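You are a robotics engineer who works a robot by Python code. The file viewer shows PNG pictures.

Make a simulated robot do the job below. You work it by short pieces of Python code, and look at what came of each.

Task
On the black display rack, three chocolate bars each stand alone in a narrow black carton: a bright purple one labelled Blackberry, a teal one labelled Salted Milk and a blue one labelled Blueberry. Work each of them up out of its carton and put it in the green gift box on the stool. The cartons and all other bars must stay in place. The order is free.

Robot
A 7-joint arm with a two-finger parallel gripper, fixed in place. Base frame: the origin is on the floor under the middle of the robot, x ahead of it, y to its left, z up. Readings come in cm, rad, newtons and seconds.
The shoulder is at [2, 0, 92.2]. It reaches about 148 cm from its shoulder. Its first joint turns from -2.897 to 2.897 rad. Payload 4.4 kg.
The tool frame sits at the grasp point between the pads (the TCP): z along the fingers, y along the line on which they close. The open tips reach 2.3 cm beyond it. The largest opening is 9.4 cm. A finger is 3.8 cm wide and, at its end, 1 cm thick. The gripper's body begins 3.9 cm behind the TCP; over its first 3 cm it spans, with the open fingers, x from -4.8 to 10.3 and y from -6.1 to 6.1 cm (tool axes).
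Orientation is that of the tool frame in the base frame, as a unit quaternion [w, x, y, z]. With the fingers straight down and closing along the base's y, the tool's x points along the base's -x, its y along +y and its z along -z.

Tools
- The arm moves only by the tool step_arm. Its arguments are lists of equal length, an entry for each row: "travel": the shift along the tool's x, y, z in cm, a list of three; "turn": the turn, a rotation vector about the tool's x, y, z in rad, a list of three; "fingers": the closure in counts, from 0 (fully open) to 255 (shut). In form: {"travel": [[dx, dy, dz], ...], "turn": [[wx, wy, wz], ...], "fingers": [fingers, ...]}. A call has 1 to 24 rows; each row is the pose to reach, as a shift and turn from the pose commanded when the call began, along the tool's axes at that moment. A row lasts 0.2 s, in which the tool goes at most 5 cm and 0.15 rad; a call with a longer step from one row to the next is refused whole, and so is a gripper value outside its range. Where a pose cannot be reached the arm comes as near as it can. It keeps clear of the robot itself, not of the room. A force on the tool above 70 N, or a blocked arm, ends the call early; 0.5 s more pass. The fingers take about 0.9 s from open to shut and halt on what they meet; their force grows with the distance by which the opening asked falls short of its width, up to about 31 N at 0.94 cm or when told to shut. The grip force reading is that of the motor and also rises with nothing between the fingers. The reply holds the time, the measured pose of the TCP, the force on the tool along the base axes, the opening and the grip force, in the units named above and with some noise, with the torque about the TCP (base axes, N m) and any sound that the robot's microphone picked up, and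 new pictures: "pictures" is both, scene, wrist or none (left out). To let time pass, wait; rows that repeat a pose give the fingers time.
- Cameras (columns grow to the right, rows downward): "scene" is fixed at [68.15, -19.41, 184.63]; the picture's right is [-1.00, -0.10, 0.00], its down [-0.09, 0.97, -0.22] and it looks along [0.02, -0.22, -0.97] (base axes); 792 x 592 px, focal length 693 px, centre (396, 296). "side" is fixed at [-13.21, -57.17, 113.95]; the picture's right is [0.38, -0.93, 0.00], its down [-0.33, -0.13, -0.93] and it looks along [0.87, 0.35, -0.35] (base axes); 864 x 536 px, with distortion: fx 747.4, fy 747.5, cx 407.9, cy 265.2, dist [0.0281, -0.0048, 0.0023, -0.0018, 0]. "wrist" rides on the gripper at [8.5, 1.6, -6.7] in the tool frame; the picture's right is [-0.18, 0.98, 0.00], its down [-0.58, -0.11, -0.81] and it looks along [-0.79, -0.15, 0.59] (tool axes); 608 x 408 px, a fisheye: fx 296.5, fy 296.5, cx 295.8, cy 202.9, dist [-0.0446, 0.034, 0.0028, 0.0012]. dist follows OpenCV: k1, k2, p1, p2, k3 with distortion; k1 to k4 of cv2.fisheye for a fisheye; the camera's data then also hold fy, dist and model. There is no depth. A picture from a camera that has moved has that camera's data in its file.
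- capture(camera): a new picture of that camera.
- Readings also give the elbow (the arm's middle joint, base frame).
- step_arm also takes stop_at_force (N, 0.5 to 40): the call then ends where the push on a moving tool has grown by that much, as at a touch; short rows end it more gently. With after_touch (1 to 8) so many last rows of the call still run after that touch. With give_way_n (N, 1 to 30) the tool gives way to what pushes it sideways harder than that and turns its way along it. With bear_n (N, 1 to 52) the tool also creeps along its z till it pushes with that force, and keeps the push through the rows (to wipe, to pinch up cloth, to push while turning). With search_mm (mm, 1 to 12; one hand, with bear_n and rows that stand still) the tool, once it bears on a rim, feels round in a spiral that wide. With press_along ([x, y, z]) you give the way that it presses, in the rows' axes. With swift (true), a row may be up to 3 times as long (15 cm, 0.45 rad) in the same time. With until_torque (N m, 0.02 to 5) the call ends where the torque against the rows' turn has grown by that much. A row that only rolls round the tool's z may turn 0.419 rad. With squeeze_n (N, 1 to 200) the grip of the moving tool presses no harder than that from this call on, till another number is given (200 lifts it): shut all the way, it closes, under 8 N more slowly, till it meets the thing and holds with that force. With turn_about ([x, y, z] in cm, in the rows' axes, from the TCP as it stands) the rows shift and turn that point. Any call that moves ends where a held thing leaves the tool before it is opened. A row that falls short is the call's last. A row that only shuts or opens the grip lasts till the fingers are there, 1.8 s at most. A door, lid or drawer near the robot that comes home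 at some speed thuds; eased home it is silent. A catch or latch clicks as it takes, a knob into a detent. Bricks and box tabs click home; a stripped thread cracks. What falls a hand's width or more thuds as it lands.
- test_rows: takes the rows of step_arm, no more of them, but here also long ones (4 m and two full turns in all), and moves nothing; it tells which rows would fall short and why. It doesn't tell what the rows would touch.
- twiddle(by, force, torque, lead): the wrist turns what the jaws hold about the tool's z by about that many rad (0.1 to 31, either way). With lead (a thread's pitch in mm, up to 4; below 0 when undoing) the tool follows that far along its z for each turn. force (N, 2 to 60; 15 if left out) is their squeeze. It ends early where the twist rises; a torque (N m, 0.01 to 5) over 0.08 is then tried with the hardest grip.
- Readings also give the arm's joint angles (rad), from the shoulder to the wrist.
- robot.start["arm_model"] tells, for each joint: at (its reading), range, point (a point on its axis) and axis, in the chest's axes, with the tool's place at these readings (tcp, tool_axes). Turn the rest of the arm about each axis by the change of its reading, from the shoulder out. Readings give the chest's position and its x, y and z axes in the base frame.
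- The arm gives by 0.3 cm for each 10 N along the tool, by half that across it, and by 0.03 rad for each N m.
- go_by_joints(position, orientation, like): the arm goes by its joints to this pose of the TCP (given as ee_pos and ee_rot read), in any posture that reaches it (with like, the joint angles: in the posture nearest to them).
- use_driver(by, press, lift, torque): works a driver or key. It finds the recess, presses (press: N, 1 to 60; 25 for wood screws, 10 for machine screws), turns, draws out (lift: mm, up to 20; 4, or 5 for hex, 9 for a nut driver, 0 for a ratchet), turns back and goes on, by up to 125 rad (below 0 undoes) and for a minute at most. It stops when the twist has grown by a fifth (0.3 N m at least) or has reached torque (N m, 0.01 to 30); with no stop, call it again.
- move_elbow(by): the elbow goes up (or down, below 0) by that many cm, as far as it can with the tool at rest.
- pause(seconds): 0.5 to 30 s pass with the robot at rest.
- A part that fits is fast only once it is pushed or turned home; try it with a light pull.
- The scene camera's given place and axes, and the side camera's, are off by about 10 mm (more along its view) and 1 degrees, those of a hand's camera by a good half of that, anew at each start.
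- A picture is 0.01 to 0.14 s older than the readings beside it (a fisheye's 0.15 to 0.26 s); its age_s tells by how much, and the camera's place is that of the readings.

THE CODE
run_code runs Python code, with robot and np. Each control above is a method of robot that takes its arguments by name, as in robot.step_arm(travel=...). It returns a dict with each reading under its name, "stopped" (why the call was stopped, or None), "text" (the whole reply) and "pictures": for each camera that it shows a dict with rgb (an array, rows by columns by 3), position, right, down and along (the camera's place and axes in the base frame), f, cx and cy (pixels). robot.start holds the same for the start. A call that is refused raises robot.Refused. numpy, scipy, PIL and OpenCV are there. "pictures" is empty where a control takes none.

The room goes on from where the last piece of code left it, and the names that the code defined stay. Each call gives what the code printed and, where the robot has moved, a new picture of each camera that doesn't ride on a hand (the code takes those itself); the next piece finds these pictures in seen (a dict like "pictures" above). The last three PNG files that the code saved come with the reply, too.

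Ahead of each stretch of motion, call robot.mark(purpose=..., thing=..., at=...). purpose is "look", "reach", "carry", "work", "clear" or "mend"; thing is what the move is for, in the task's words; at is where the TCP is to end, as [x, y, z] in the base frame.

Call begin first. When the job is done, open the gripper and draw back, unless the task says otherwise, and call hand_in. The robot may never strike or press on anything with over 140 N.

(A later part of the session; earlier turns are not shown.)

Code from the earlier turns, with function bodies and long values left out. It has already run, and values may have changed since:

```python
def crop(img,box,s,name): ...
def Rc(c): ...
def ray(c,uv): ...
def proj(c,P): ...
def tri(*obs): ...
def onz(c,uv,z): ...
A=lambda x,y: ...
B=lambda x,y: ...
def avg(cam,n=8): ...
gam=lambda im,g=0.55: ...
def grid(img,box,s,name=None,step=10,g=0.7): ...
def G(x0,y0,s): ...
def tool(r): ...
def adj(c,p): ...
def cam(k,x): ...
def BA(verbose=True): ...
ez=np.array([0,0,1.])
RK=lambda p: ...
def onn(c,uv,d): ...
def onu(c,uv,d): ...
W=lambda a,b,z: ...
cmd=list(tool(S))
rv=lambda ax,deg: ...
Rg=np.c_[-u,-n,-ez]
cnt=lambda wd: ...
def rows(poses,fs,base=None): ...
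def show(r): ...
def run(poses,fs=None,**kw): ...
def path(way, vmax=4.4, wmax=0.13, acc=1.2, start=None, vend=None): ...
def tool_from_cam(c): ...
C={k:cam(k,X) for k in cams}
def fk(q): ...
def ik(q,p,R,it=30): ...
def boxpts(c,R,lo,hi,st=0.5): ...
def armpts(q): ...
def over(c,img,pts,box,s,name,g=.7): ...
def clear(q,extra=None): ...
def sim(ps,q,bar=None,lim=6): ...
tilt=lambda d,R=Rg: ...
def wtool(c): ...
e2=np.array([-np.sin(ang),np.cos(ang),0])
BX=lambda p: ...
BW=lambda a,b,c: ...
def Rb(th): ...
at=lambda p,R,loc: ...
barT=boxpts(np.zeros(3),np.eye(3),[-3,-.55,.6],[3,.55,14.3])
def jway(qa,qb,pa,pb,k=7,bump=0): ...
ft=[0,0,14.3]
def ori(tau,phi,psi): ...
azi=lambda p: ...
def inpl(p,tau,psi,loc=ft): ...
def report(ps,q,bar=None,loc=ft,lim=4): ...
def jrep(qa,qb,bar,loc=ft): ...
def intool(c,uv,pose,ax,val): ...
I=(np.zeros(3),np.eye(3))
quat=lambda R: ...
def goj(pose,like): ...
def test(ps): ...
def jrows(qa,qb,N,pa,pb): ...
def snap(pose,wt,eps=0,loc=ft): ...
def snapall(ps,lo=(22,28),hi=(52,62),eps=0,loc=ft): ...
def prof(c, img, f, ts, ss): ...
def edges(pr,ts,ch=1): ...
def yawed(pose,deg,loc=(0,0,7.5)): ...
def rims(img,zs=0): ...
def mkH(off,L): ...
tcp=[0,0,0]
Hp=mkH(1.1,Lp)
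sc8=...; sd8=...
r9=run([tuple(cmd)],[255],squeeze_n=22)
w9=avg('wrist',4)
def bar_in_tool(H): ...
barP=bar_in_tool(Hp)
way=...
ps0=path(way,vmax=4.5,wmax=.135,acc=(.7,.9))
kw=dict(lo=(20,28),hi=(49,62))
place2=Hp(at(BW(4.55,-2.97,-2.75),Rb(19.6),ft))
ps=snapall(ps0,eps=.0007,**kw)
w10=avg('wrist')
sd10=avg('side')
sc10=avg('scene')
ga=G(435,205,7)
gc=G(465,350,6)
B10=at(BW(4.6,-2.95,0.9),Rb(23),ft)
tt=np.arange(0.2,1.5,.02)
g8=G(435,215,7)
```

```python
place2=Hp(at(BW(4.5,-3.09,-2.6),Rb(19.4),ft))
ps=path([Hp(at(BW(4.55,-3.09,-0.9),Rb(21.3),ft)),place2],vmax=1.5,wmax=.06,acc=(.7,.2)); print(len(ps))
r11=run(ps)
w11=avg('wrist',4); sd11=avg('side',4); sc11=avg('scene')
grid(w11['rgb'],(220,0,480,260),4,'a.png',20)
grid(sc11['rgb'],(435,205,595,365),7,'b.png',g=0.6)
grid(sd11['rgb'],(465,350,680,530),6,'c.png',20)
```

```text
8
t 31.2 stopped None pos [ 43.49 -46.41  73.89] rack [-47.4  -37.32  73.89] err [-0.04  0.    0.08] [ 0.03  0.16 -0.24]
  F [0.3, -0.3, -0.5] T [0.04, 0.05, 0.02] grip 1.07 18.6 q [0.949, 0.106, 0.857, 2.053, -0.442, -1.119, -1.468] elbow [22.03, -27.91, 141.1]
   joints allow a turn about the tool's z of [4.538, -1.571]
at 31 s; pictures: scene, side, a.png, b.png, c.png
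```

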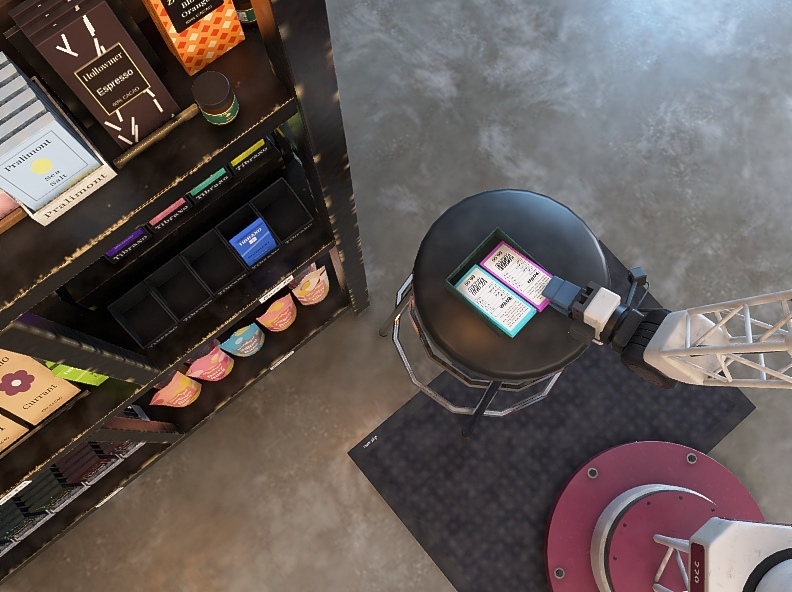

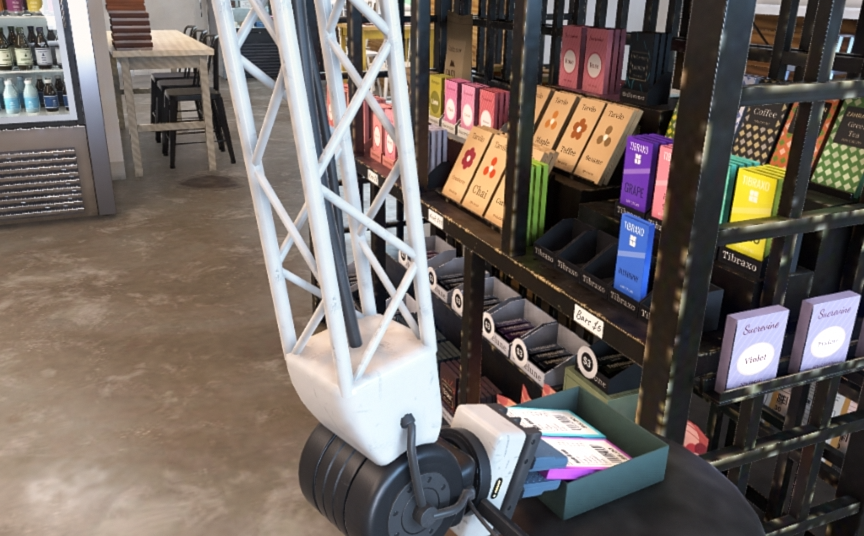

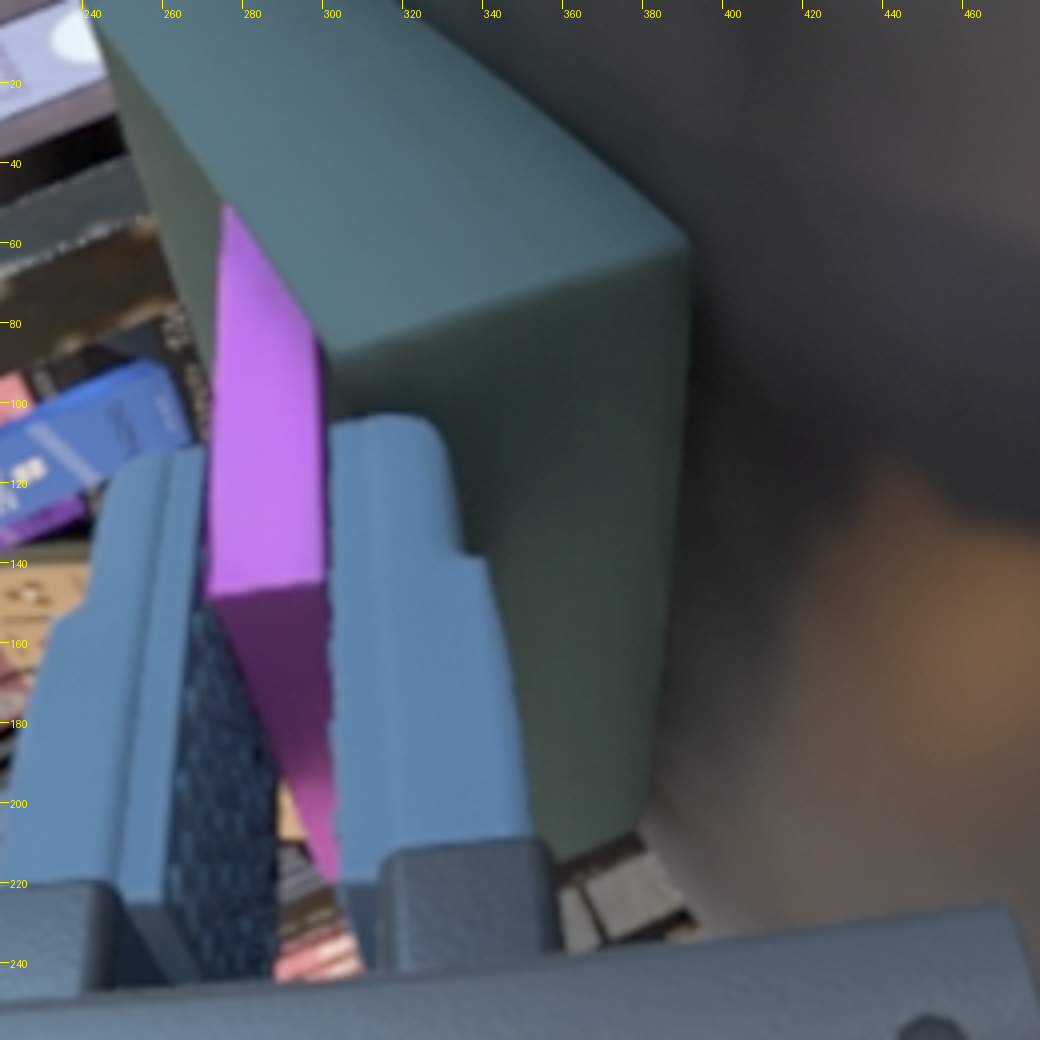

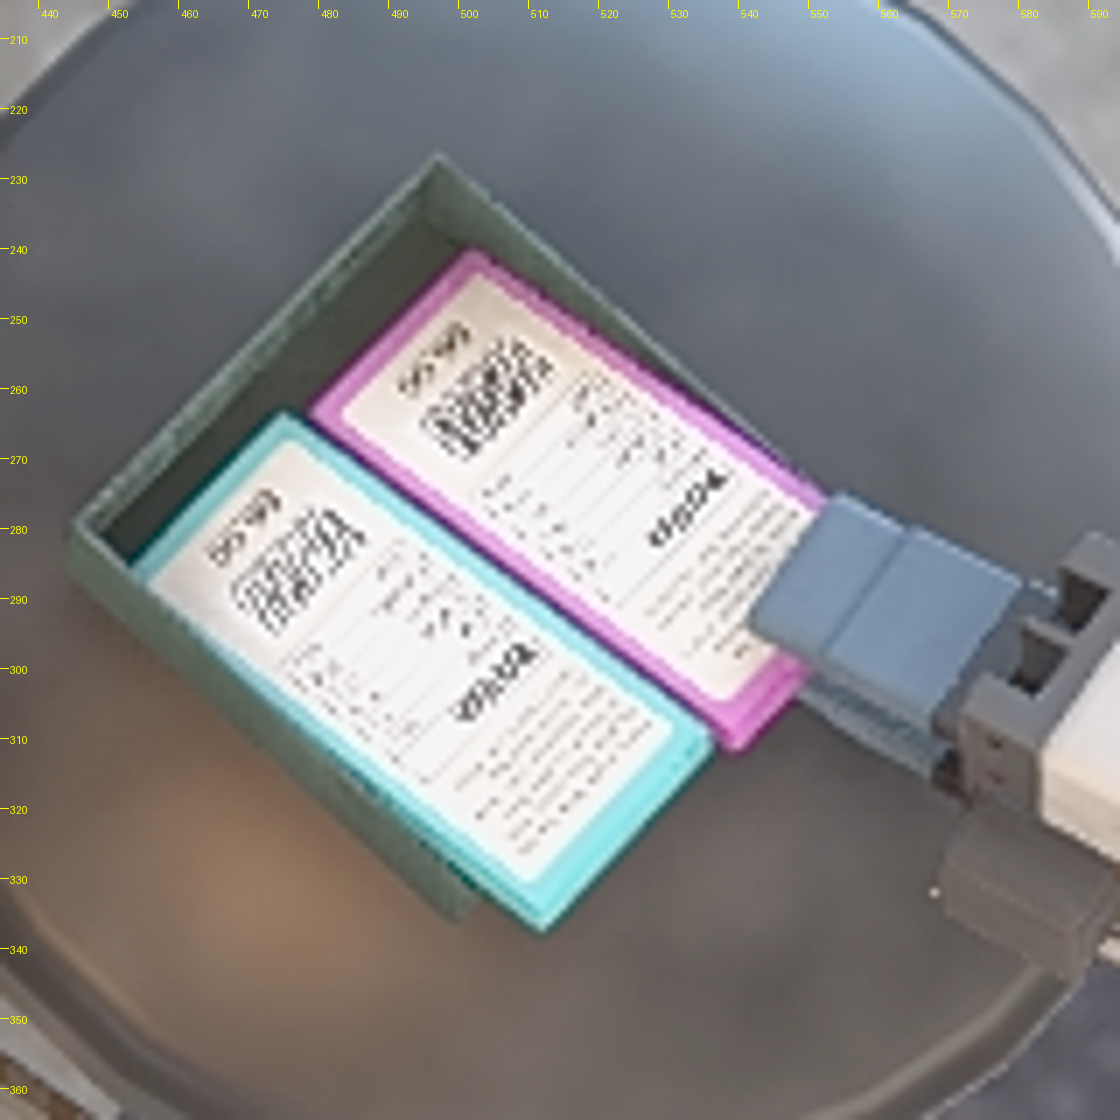

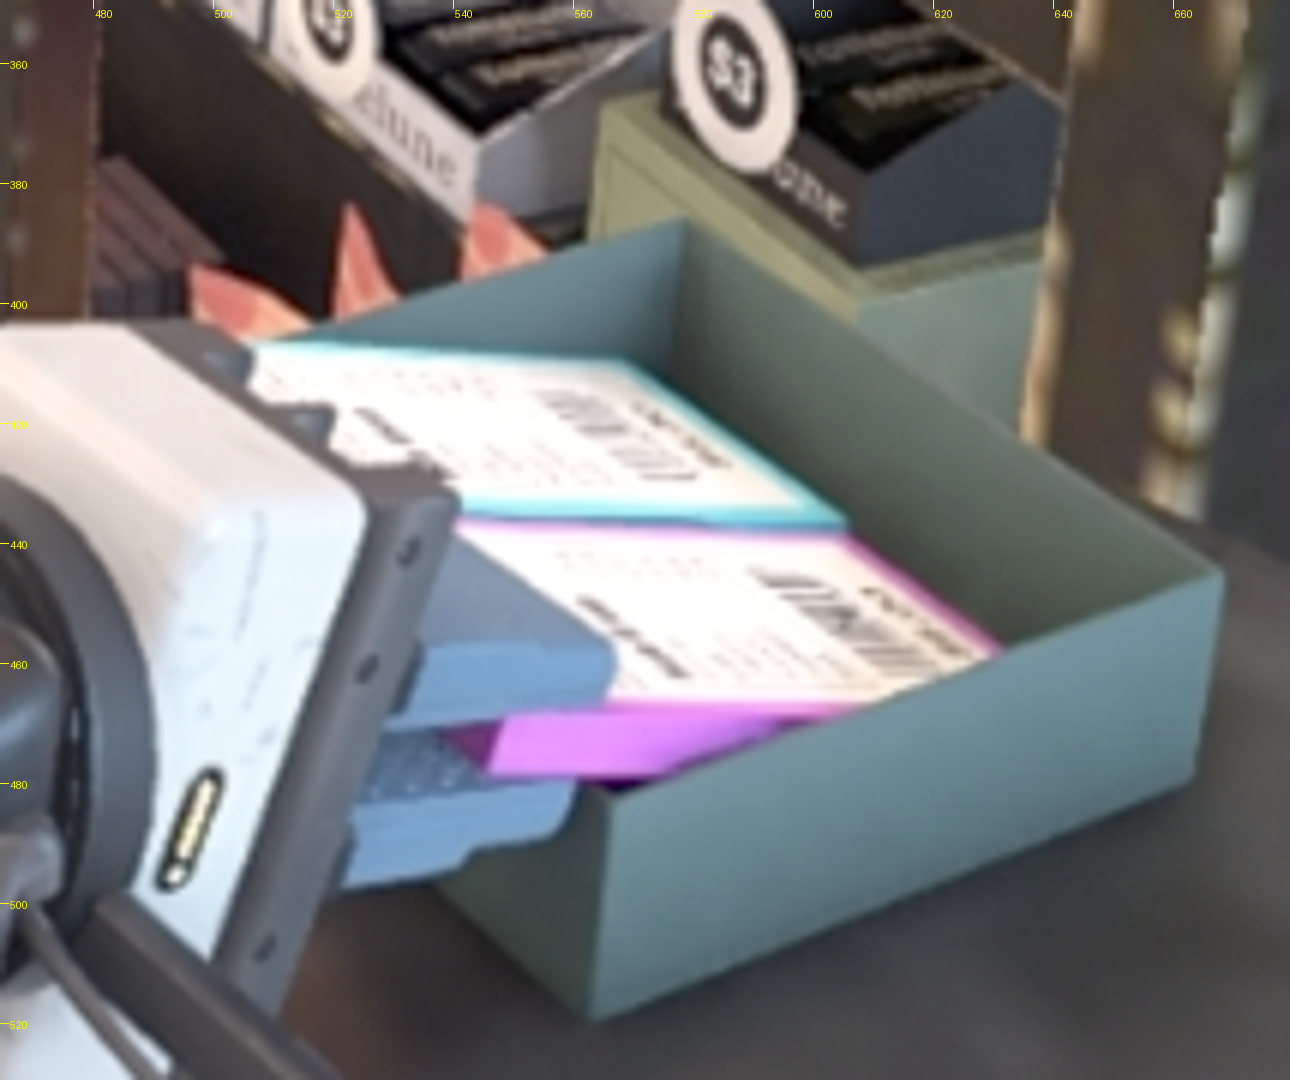

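```python
robot.mark(purpose='clear',thing='purple Blackberry bar',at=(cmd[0]+cmd[1]@[0,0,-3]).tolist())
r12=run([tuple(cmd)],[cnt(2.6)])
w12=avg('wrist',4); sc12=avg('scene',4)
grid(w12['rgb'],(220,0,480,260),4,'a.png',20)
grid(sc12['rgb'],(435,205,595,365),7,'b.png',g=0.6)
_ap=armpts
def armpts(q,_ap=_ap):
    d=_ap(q); p,R,_=fk(q); d['cam']=boxpts(p,R,[7.5,0,-9.0],[11.5,3.5,-6.5]); return d
Lb=rv([0,1,0],7); Hb=mkH(-1.2,Lb)
Bb=(W(-13.95,0.15,83.25),Rg); Gb=Hb(Bb); Rq=Gb[1]; gu,gn,gz=RK(Gb[0]); print(gu,gn,gz)
p0,R0=cmd
way=[(p0+R0@[0,0,-3.2],R0),(p0+R0@[0,0,-4.2]+ez*2.4+e2*1.3,ori(67,-34,-34.5)),
     inpl(W(-40,-38.5,81.5),56,-39.5,tcp),inpl(W(-31,-32,85),44,-41,tcp),inpl(W(-21.5,-24,87),30,-42.5,tcp),(W(-14,-15,87.2),ori(19,-42,-44)),
     (W(gu+.7,-7.5,86.6),tilt(10,Rq)),(W(gu+.6,-3.3,86.1),tilt(7,Rq)),(W(gu+.2,-0.6,85.6),tilt(4.5,Rq)),(W(gu,gn-.03,84.3),tilt(1.3,Rq)),Gb]
ps0=path(way,vmax=4.5,wmax=.135,acc=(1.1,.45)); print(len(ps0))
kw=dict(lo=(21,29),hi=(52,62),loc=tcp)
ps=snapall(ps0,eps=.0007,**kw)
report(ps,r12['joint angles'],None,tcp,lim=4)
for e in (-.006,-.002,.001,.004,.008): print(e,test(snapall(ps0,eps=e,**kw))[:80])
```

```text
t 32.0 stopped None pos [ 43.53 -46.4   73.98] rack [-47.36 -37.3   73.98] err [-0.    0.01  0.17] [ 0.03  0.16 -0.24]
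  F [-0.3, 0.8, -0.3] T [0.0, 0.0, 0.02] grip 2.57 0.1 q [0.951, 0.106, 0.857, 2.054, -0.443, -1.121, -1.468] elbow [21.62, -28.07, 141.12]
   mean force [0.01, 0.06, -0.36]
   joints allow a turn about the tool's z of [4.538, -1.571]
-12.573289452062532 0.15000000000000474 83.23919191987991
23
[-47.61 -37.87  73.87] [-9.58 -4.56  2.2 ] z 73.9 [ 0.96  0.1   0.86  2.06 -0.45 -1.13 -1.47] {}
[-48.05 -39.39  74.32] [-11.13  -4.83   2.65] z 74.3 [ 0.97  0.08  0.86  2.09 -0.47 -1.14 -1.47] {}
[-47.76 -40.97  76.27] [-12.67  -4.37   4.61] z 76.3 [ 0.96  0.03  0.84  2.14 -0.43 -1.09 -1.48] {}
[-45.81 -41.01  78.79] [-12.5   -2.43   7.12] z 78.8 [ 0.89 -0.02  0.79  2.18 -0.28 -0.94 -1.52] {}
[-42.16 -39.54  80.59] [-10.63   1.04   8.93] z 80.6 [ 0.77 -0.04  0.74  2.18 -0.06 -0.77 -1.59] {}
[-38.54 -37.68  82.16] [-8.38  4.43 10.49] z 82.2 [ 0.7  -0.04  0.68  2.17  0.   -0.61 -1.59] {}
[-35.18 -35.32  83.59] [-5.66  7.51 11.92] z 83.6 [ 0.65 -0.02  0.63  2.14 -0.   -0.47 -1.52] {}
[-31.89 -32.7   84.74] [-2.69 10.48 13.08] z 84.7 [ 0.61  0.01  0.59  2.09 -0.   -0.34 -1.46] {}
[-28.54 -30.08  85.67] [ 0.29 13.52 14.01] z 85.7 [ 0.57  0.05  0.54  2.03 -0.   -0.19 -1.41] {}
[-25.21 -27.39  86.49] [ 3.34 16.53 14.82] z 86.5 [ 0.53  0.1   0.51  1.97 -0.02 -0.05 -1.35] {}
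[-21.99 -24.49  86.97] [ 6.57 19.4  15.3 ] z 87.0 [ 0.5   0.15  0.47  1.9   0.01  0.08 -1.34] {}
[-18.9  -21.43  87.1 ] [ 9.96 22.14 15.43] z 87.1 [ 0.47  0.22  0.43  1.83 -0.02  0.2  -1.28] {}
[-15.98 -18.21  87.17] [13.49 24.68 15.51] z 87.2 [ 0.45  0.29  0.39  1.75 -0.15  0.32 -1.13] {}
[-13.88 -14.73  87.2 ] [17.18 26.38 15.53] z 87.2 [ 0.43  0.36  0.36  1.66 -0.23  0.46 -1.04] {}
[-12.59 -11.43  87.  ] [20.6  27.29 15.33] z 87.0 [ 0.42  0.44  0.33  1.57 -0.26  0.61 -1.  ] {}
[-11.91  -8.32  86.68] [23.77 27.62 15.02] z 86.7 [ 0.42  0.51  0.3   1.48 -0.27  0.73 -1.  ] {}
[-11.9   -5.53  86.39] [26.54 27.32 14.72] z 86.4 [ 0.43  0.56  0.28  1.42 -0.24  0.8  -1.04] {'postR': (2.7, 'cam')}
[-11.98  -3.17  86.08] [28.88 26.98 14.41] z 86.1 [ 0.44  0.61  0.26  1.37 -0.21  0.84 -1.08] {'upper': (2.9, 'fore'), 'postR': (2.2, 'cam')}
[-12.24  -1.24  85.81] [30.76 26.5  14.14] z 85.8 [ 0.45  0.64  0.24  1.33 -0.19  0.89 -1.11] {'upper': (1.8, 'fore'), 'postR': (1.9, 'cam'), 'side': (2.9, 'cam')}
[-12.49  -0.15  85.12] [31.82 26.13 13.45] z 85.1 [ 0.46  0.67  0.23  1.3  -0.17  0.93 -1.14] {'upper': (1.4, 'fore'), 'postR': (1.7, 'cam'), 'side': (2.0, 'cam')}
[-12.57   0.12  84.21] [32.08 26.02 12.55] z 84.2 [ 0.46  0.69  0.23  1.28 -0.15  0.96 -1.16] {'upper': (1.6, 'fore'), 'postR': (1.6, 'cam'), 'side': (1.8, 'cam')}
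[-12.57   0.15  83.52] [32.11 26.02 11.85] z 83.5 [ 0.46  0.7   0.23  1.27 -0.14  0.97 -1.16] {'upper': (2.0, 'fore'), 'postR': (1.6, 'cam'), 'side': (1.8, 'cam')}
[-12.57   0.15  83.24] [32.11 26.02 11.57] z 83.2 [ 0.46  0.71  0.23  1.27 -0.14  0.98 -1.16] {'upper': (2.1, 'fore'), 'postR': (1.6, 'cam'), 'side': (1.8, 'cam')}
-0.006 would fall short: row 12 (row 12: the arm can't take that pose from this posture
-0.002 every row is in reach
0.001 every row is in reach
0.004 every row is in reach
0.008 would fall short: row 11, 12 (row 11: the arm can't take that pose from this pos
at 34 s; pictures: scene, side, a.png, b.png
```

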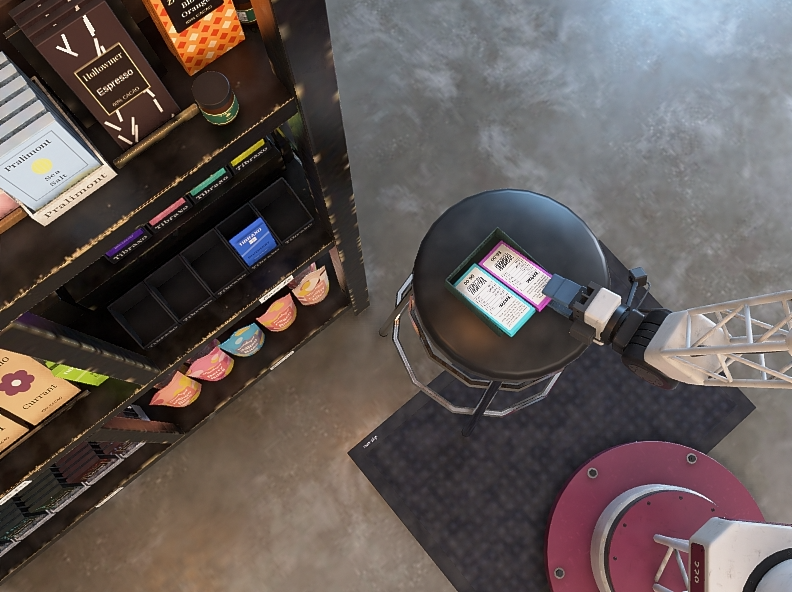

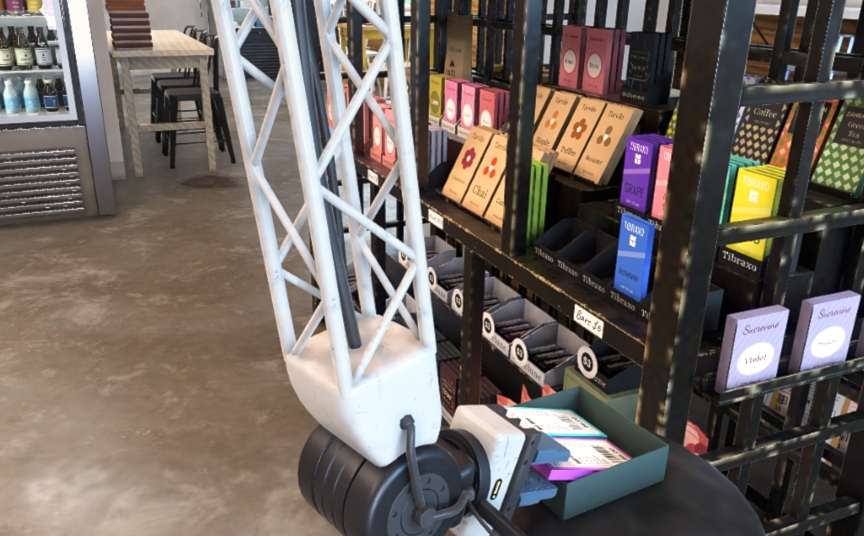

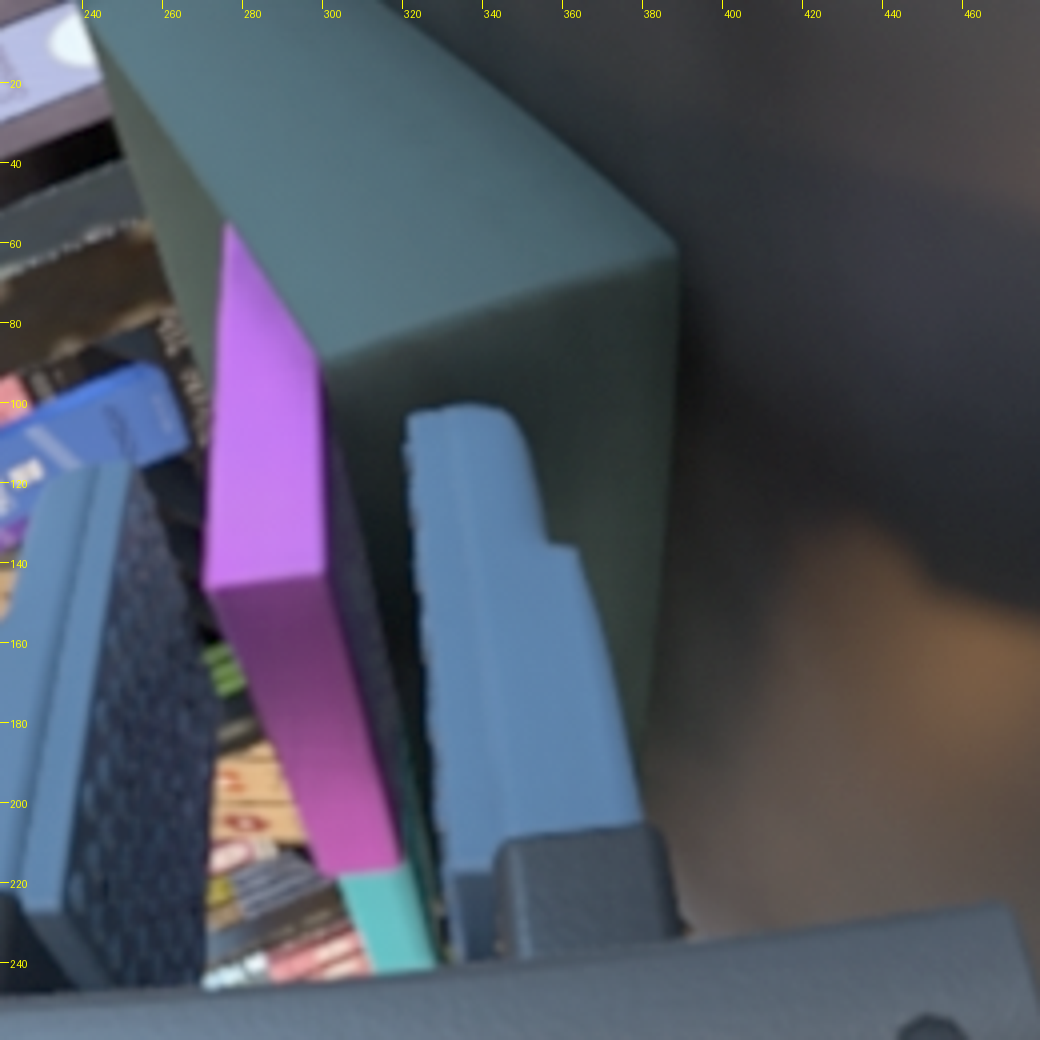

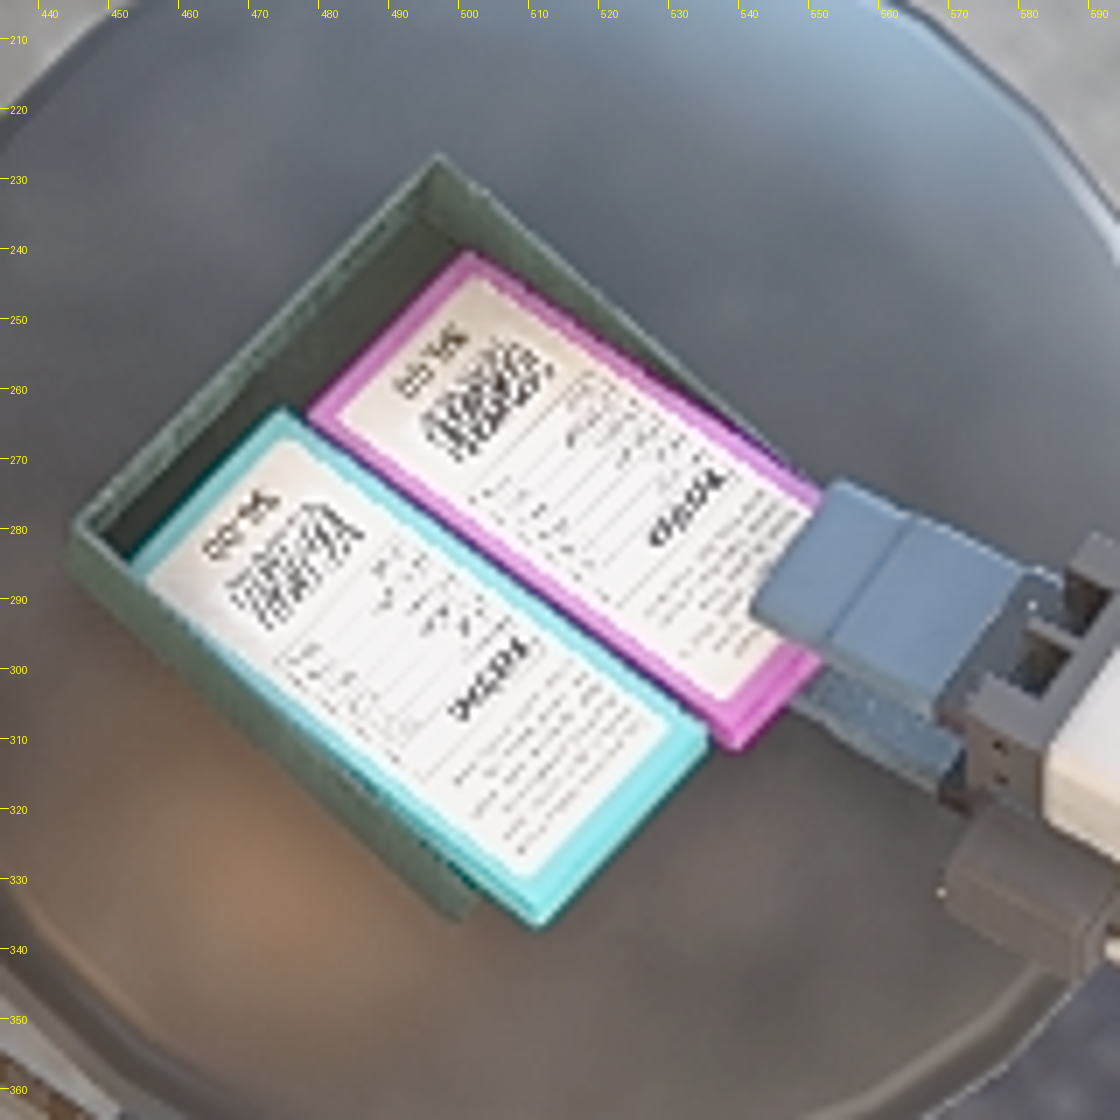

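```python
Lb=rv([0,1,0],5); Hb=mkH(-1.5,Lb)
Bb=(W(-13.95,0.15,83.25),Rg); Gb=Hb(Bb); Rq=Gb[1]; gu,gn,gz=RK(Gb[0])
way=[(p0+R0@[0,0,-3.2],R0),(p0+R0@[0,0,-4.2]+ez*2.4+e2*1.3,ori(67,-34,-34.5)),
     inpl(W(-40,-38.5,81.5),56,-39.5,tcp),inpl(W(-31,-32,85),44,-41,tcp),inpl(W(-21.5,-24,86.8),30,-42.5,tcp),(W(-14,-15,86.9),ori(20,-40,-44)),
     (W(gu+.6,-7.5,86.3),tilt(12,Rq)),(W(gu+.55,-3.3,85.8),tilt(9,Rq)),(W(gu+.2,-0.7,85.25),tilt(6,Rq)),(W(gu,gn-.08,84.2),tilt(2,Rq)),Gb]
ps0=path(way,vmax=4.5,wmax=.135,acc=(1.1,.45)); print(len(ps0))
ps=snapall(ps0,eps=.0007,**kw)
q=np.array(r12['joint angles']); mn=99
for p,R in ps:
    q=ik(q,p,R); mn=min(mn,min(v[0] for v in clear(q).values()))
ok=[test(snapall(ps0,eps=e,**kw)) for e in(-.002,.0007,.004)]; print(ok,mn)
if all(o=='every row is in reach' for o in ok) and mn>=1.4:
    robot.mark(purpose='reach',thing='blue Blueberry bar',at=Gb[0].tolist())
    fs=np.interp(np.arange(len(ps)),[0,1,4],[cnt(2.6),cnt(2.6),cnt(4.0)]).round()
    r13=run(ps,fs)
    w13=avg('wrist'); sd13=avg('side'); sc13=avg('scene')
    grid(w13['rgb'],(180,0,440,260),4,'a.png',20)
    grid(sd13['rgb'],(465,350,680,530),6,'b.png',20)
    grid(sc13['rgb'],(435,205,595,365),7,'c.png',g=0.6)
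```

```text
23
['every row is in reach', 'every row is in reach', 'every row is in reach'] 1.6
t 38.5 stopped None pos [ 94.74 -48.21  83.31] rack [-12.37   0.13  83.31] err [-0.05 -0.02  0.07] [-0.17  0.01 -0.08]
  F [0.0, -0.4, -0.5] T [-0.01, -0.01, 0.01] grip 3.92 0.0 q [0.464, 0.691, 0.26, 1.255, -0.103, 0.965, -1.185] elbow [48.17, -23.17, 133.67]
   joints allow a turn about the tool's z of [4.189, -1.745]
at 38 s; pictures: scene, side, a.png, b.png, c.png
```

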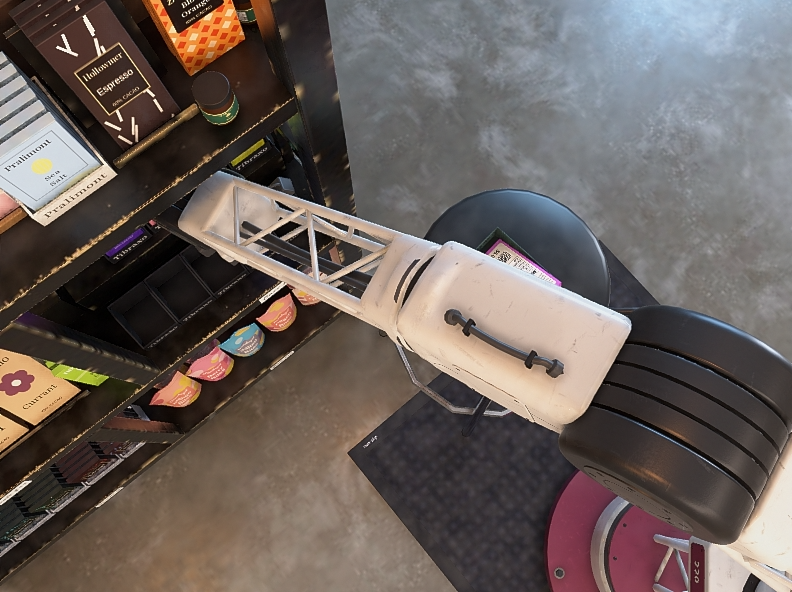

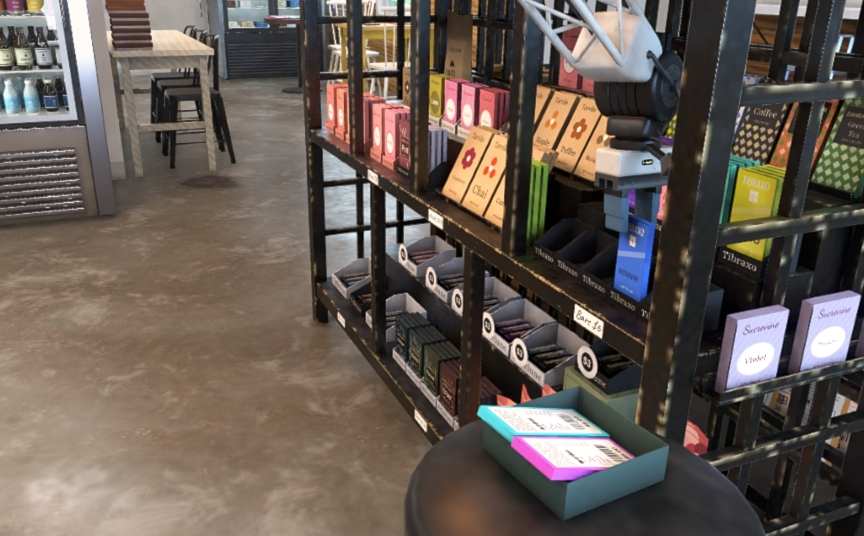

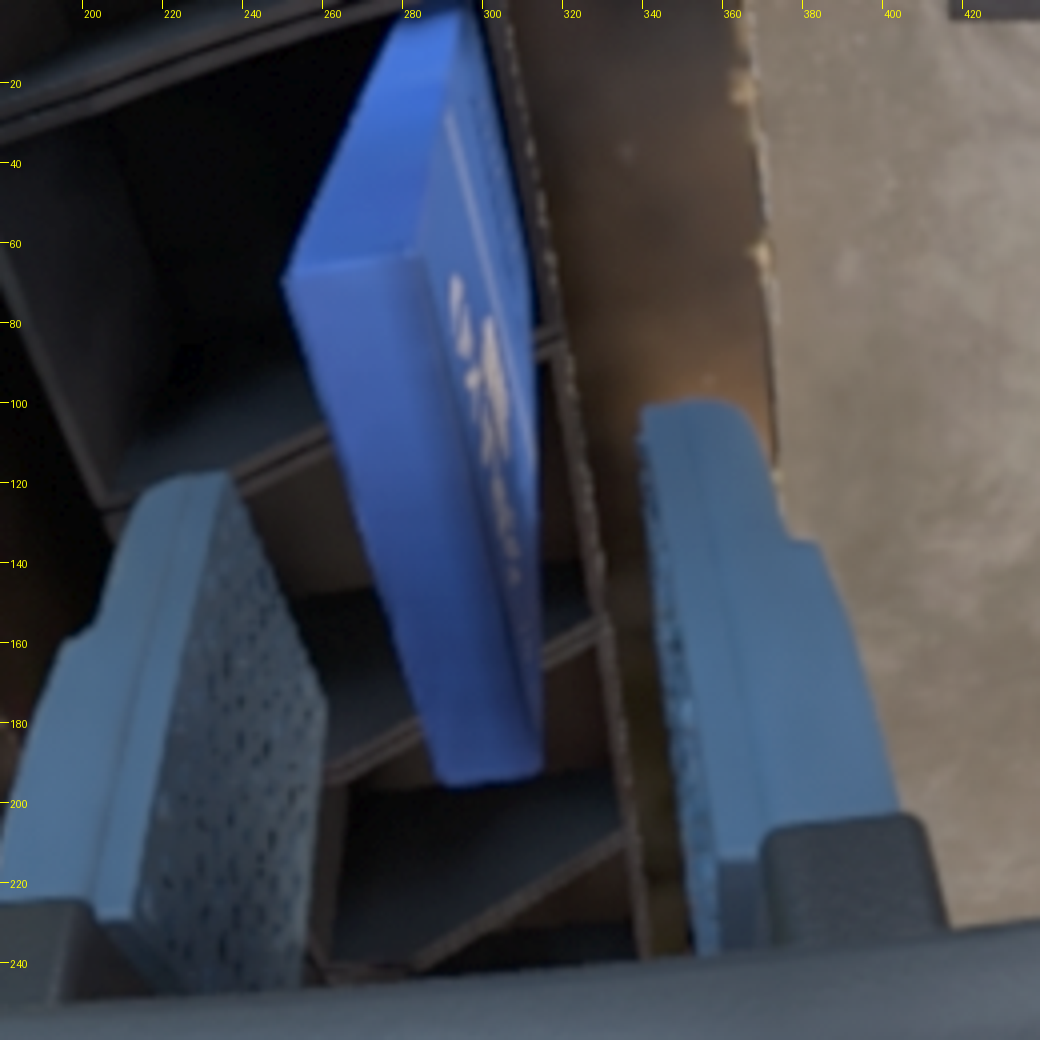

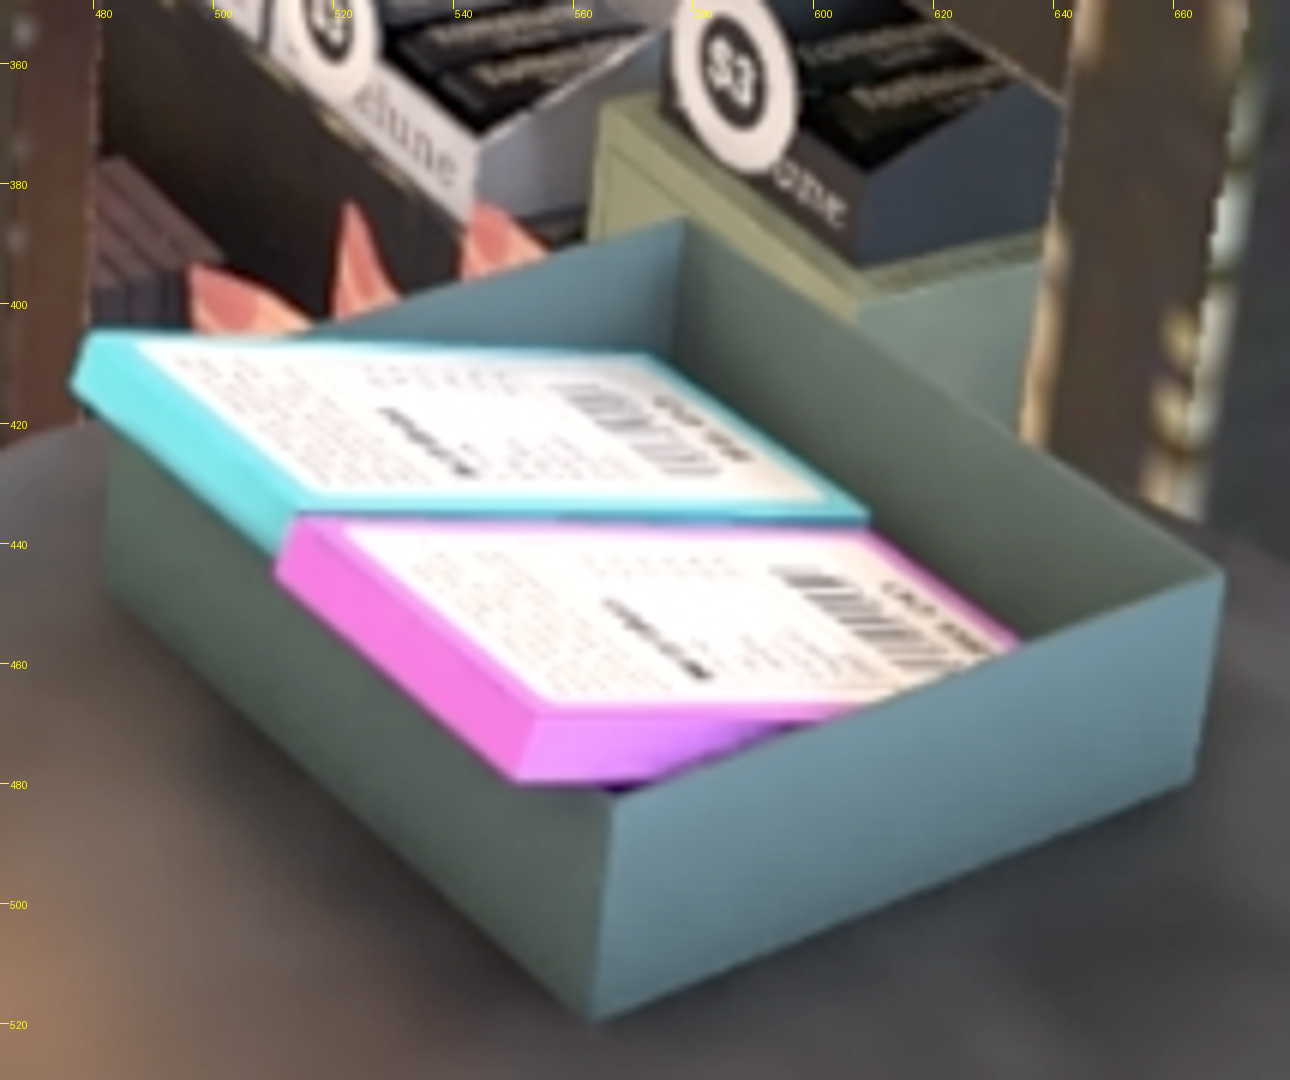

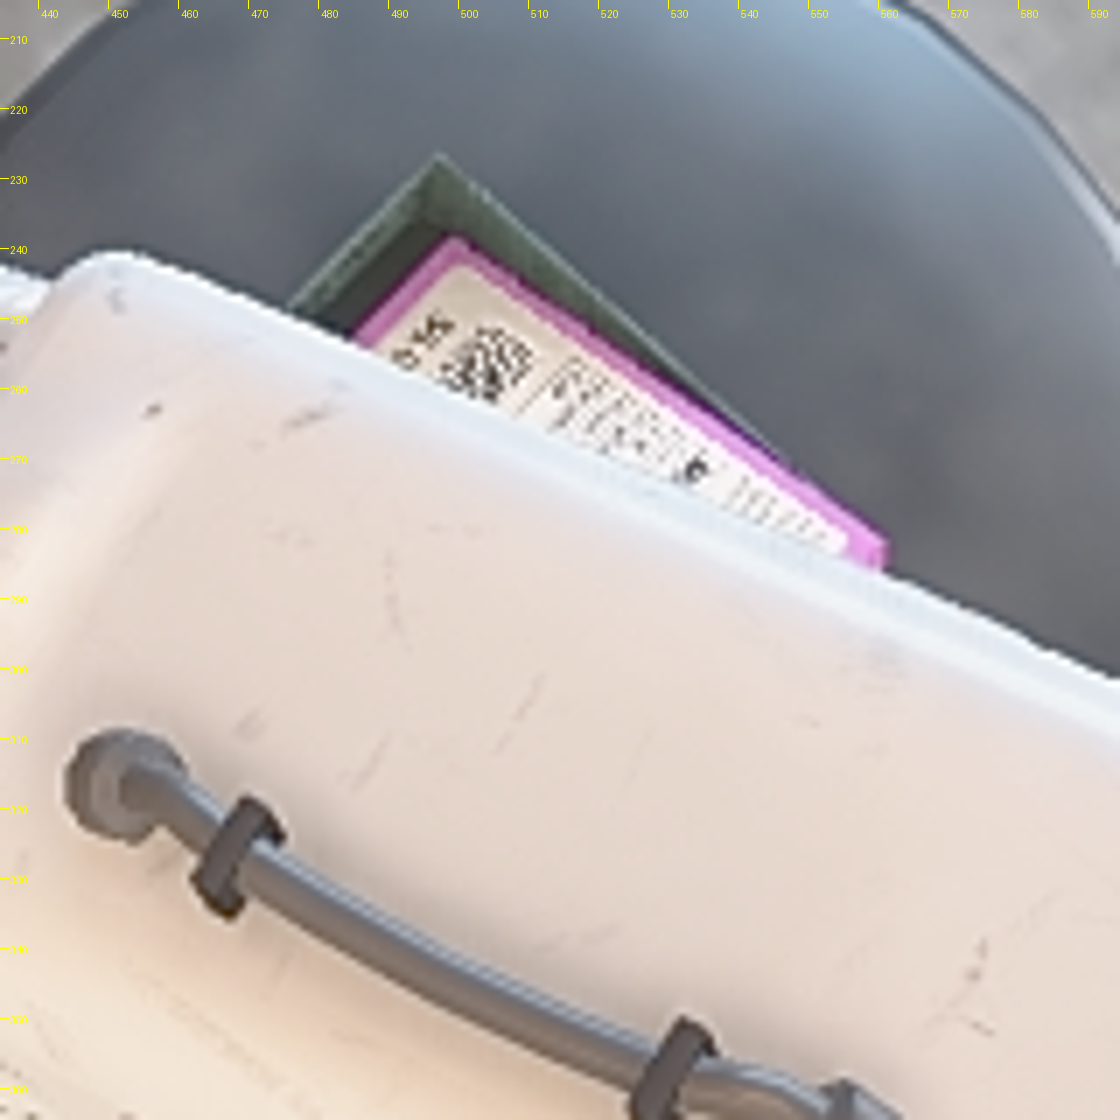

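```python
r14=run([tuple(cmd)],[255],squeeze_n=22)
w14=avg('wrist',4); grid(w14['rgb'],(180,0,440,260),4,'a.png',20)
barB=bar_in_tool(Hb)
way=[Hb(at(W(-13.95,.22,70.1),tilt(2),ft)),Hb(at(W(-13.95,.3,72.1),tilt(7.5),ft)),Hb(at(W(-13.95,-1.5,73.6),tilt(12),ft)),
     at(W(-14.6,-7,75.6),ori(19,-40,-44.5),ft),inpl(W(-19.5,-12.8,77.2),29,-43.5),inpl(W(-26.5,-17,77.6),42,-42),inpl(W(-34,-20.5,76.9),53,-41),
     Hb(at(BW(5.4,0.9,3.4),Rb(29),ft)),Hb(at(BW(5.1,0.05,0.9),Rb(26),ft))]
ps0=path(way,vmax=4.5,wmax=.135,acc=(.7,.9)); print(len(ps0))
kw=dict(lo=(20,29),hi=(52,62))
ps=snapall(ps0,eps=.0007,**kw); report(ps,r14['joint angles'],barB,lim=6)
for e in (-.006,-.002,.0007,.004,.008): print(e,test(snapall(ps0,eps=e,**kw))[:80])
```

```text
t 40.2 stopped None pos [ 94.74 -48.2   83.3 ] rack [-12.36   0.13  83.3 ] err [-0.05 -0.01  0.06] [-0.18  0.01 -0.19]
  F [0.3, -0.8, 0.1] T [-0.04, 0.01, -0.01] grip 1.05 18.6 q [0.464, 0.691, 0.26, 1.255, -0.103, 0.965, -1.185] elbow [48.42, -23.49, 133.8]
   mean force [-0.16, -0.15, 0.02]
   joints allow a turn about the tool's z of [4.189, -1.745]
18
[-13.57   0.17  69.4 ] [32.02 25.03 -2.26] z 83.6 [ 0.46  0.68  0.26  1.26 -0.11  0.96 -1.19] {'upper': (2.1, 'fore'), 'postR': (1.6, 'cam'), 'side': (1.8, 'cam'), 'shelf': (0.7, 'bar')}
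[-13.57   0.24  70.37] [32.08 25.02 -1.29] z 84.6 [ 0.46  0.66  0.27  1.28 -0.12  0.93 -1.17] {'upper': (1.9, 'fore'), 'postR': (1.6, 'cam'), 'side': (1.9, 'cam'), 'shelf': (1.7, 'bar')}
[-13.57   0.37  71.52] [32.21 25.01 -0.15] z 85.7 [ 0.46  0.63  0.28  1.31 -0.15  0.87 -1.14] {'upper': (1.9, 'fore'), 'postR': (1.6, 'cam'), 'side': (2.5, 'cam'), 'shelf': (2.8, 'bar')}
[-13.57  -0.34  72.91] [31.51 25.08  1.25] z 87.0 [ 0.45  0.57  0.3   1.36 -0.2   0.79 -1.09] {'upper': (2.6, 'fore'), 'postR': (1.6, 'cam'), 'side': (4.4, 'cam'), 'shelf': (4.2, 'bar')}
[-13.6   -2.45  74.1 ] [29.41 25.29  2.43] z 88.0 [ 0.43  0.5   0.33  1.44 -0.24  0.7  -1.04] {'upper': (4.0, 'wrist'), 'postR': (2.6, 'cam'), 'shelf': (5.3, 'bar')}
[-14.02  -5.21  75.09] [26.62 25.17  3.42] z 88.8 [ 0.44  0.42  0.36  1.53 -0.21  0.58 -1.07] {'postR': (5.9, 'cam')}
[-15.18  -8.17  75.92] [23.55 24.35  4.25] z 89.3 [ 0.46  0.33  0.39  1.63 -0.14  0.43 -1.15] {}
[-17.2  -10.79  76.66] [20.72 22.64  4.99] z 89.6 [ 0.49  0.25  0.42  1.73 -0.02  0.3  -1.28] {}
[-19.93 -13.11  77.27] [18.11 20.19  5.61] z 89.7 [ 0.52  0.18  0.45  1.81  0.    0.18 -1.33] {}
[-23.01 -15.06  77.53] [15.83 17.34  5.87] z 89.2 [ 0.54  0.12  0.49  1.89  0.04  0.02 -1.41] {}
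[-26.2  -16.83  77.59] [13.72 14.37  5.93] z 88.3 [ 0.57  0.05  0.56  1.95 -0.01 -0.14 -1.41] {}
[-29.7  -18.53  77.47] [11.64 11.08  5.8 ] z 87.2 [ 0.61  0.    0.6   2.01 -0.   -0.3  -1.45] {}
[-33.42 -20.21  77.  ] [9.56 7.57 5.33] z 85.8 [ 0.65 -0.03  0.65  2.06 -0.   -0.46 -1.51] {}
[-36.93 -22.06  76.38] [7.32 4.29 4.71] z 84.3 [ 0.69 -0.05  0.7   2.1   0.02 -0.6  -1.57] {}
[-39.6  -23.45  75.53] [5.64 1.79 3.86] z 82.7 [ 0.71 -0.05  0.74  2.12  0.07 -0.72 -1.64] {}
[-40.64 -23.85  74.14] [5.14 0.8  2.47] z 80.7 [ 0.72 -0.04  0.78  2.11  0.06 -0.81 -1.64] {}
[-40.94 -23.9   73.02] [5.05 0.5  1.36] z 79.4 [ 0.73 -0.02  0.81  2.1   0.05 -0.86 -1.63] {}
[-41.02 -23.89  72.59] [5.06 0.43 0.92] z 78.8 [ 0.73 -0.01  0.81  2.1   0.05 -0.88 -1.63] {}
-0.006 would fall short: row 13, 14, 15, 16, 17, 18 (row 13: joint 3 at its end (1 is a
-0.002 every row is in reach
0.0007 every row is in reach
0.004 every row is in reach
0.008 would fall short: row 13, 14, 15, 16, 17, 18 (row 13: joint 3 at its end (1 is a
at 40 s; pictures: scene, side, a.png
```

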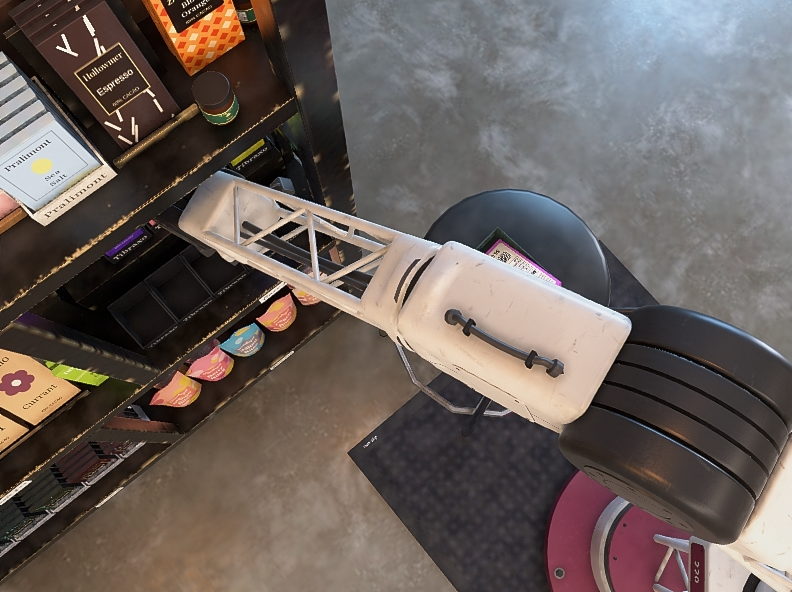

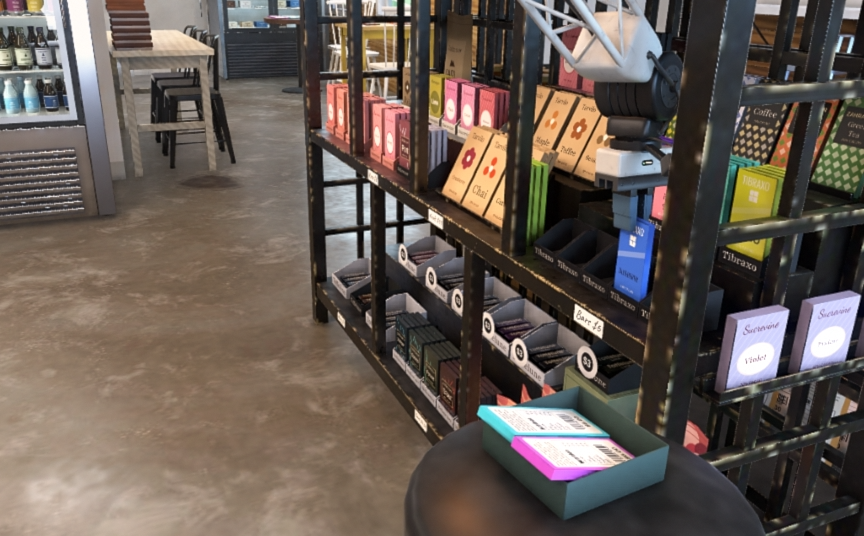

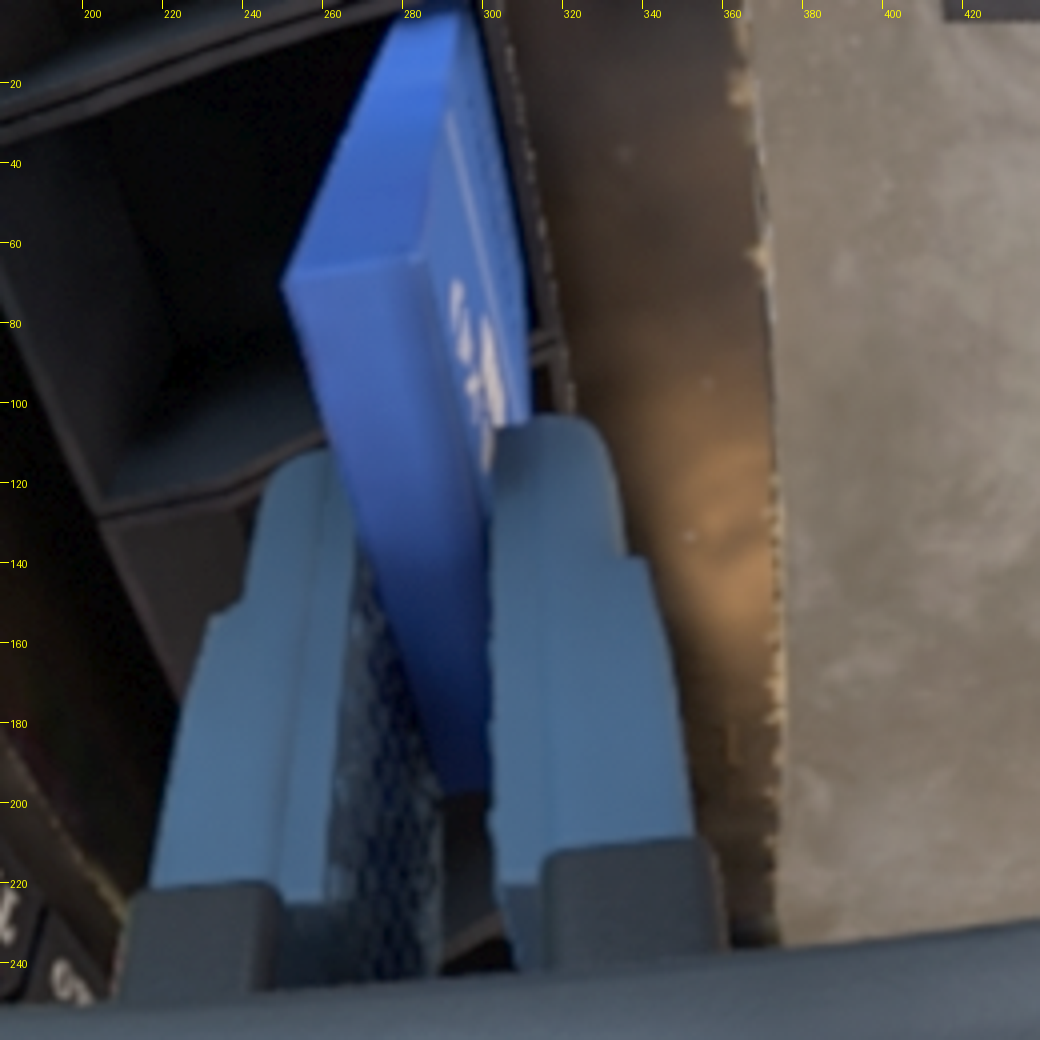

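```python
place3=Hb(at(BW(5.9,0.05,-1.7),Rb(25.5),ft))
robot.mark(purpose='carry',thing='blue Blueberry bar',at=place3[0].tolist())
r15=run(ps)
w15=avg('wrist'); sd15=avg('side'); sc15=avg('scene')
grid(w15['rgb'],(220,0,480,260),4,'a.png',20)
grid(sc15['rgb'],(435,205,595,365),7,'b.png',g=0.6)
grid(sd15['rgb'],(465,350,680,530),6,'c.png',20)
```

```text
t 44.3 stopped None pos [ 48.31 -42.38  78.82] rack [-41.14 -36.77  78.82] err [ 0.03  0.06 -0.01] [ 0.02  0.04 -0.13]
  F [0.1, 0.1, -0.5] T [0.02, 0.01, -0.02] grip 1.05 19.1 q [0.731, 0.038, 0.745, 2.14, 0.051, -0.899, -1.625] elbow [23.45, -19.25, 146.25]
   joints allow a turn about the tool's z of [4.538, -1.222]
at 44 s; pictures: scene, side, a.png, b.png, c.png
```

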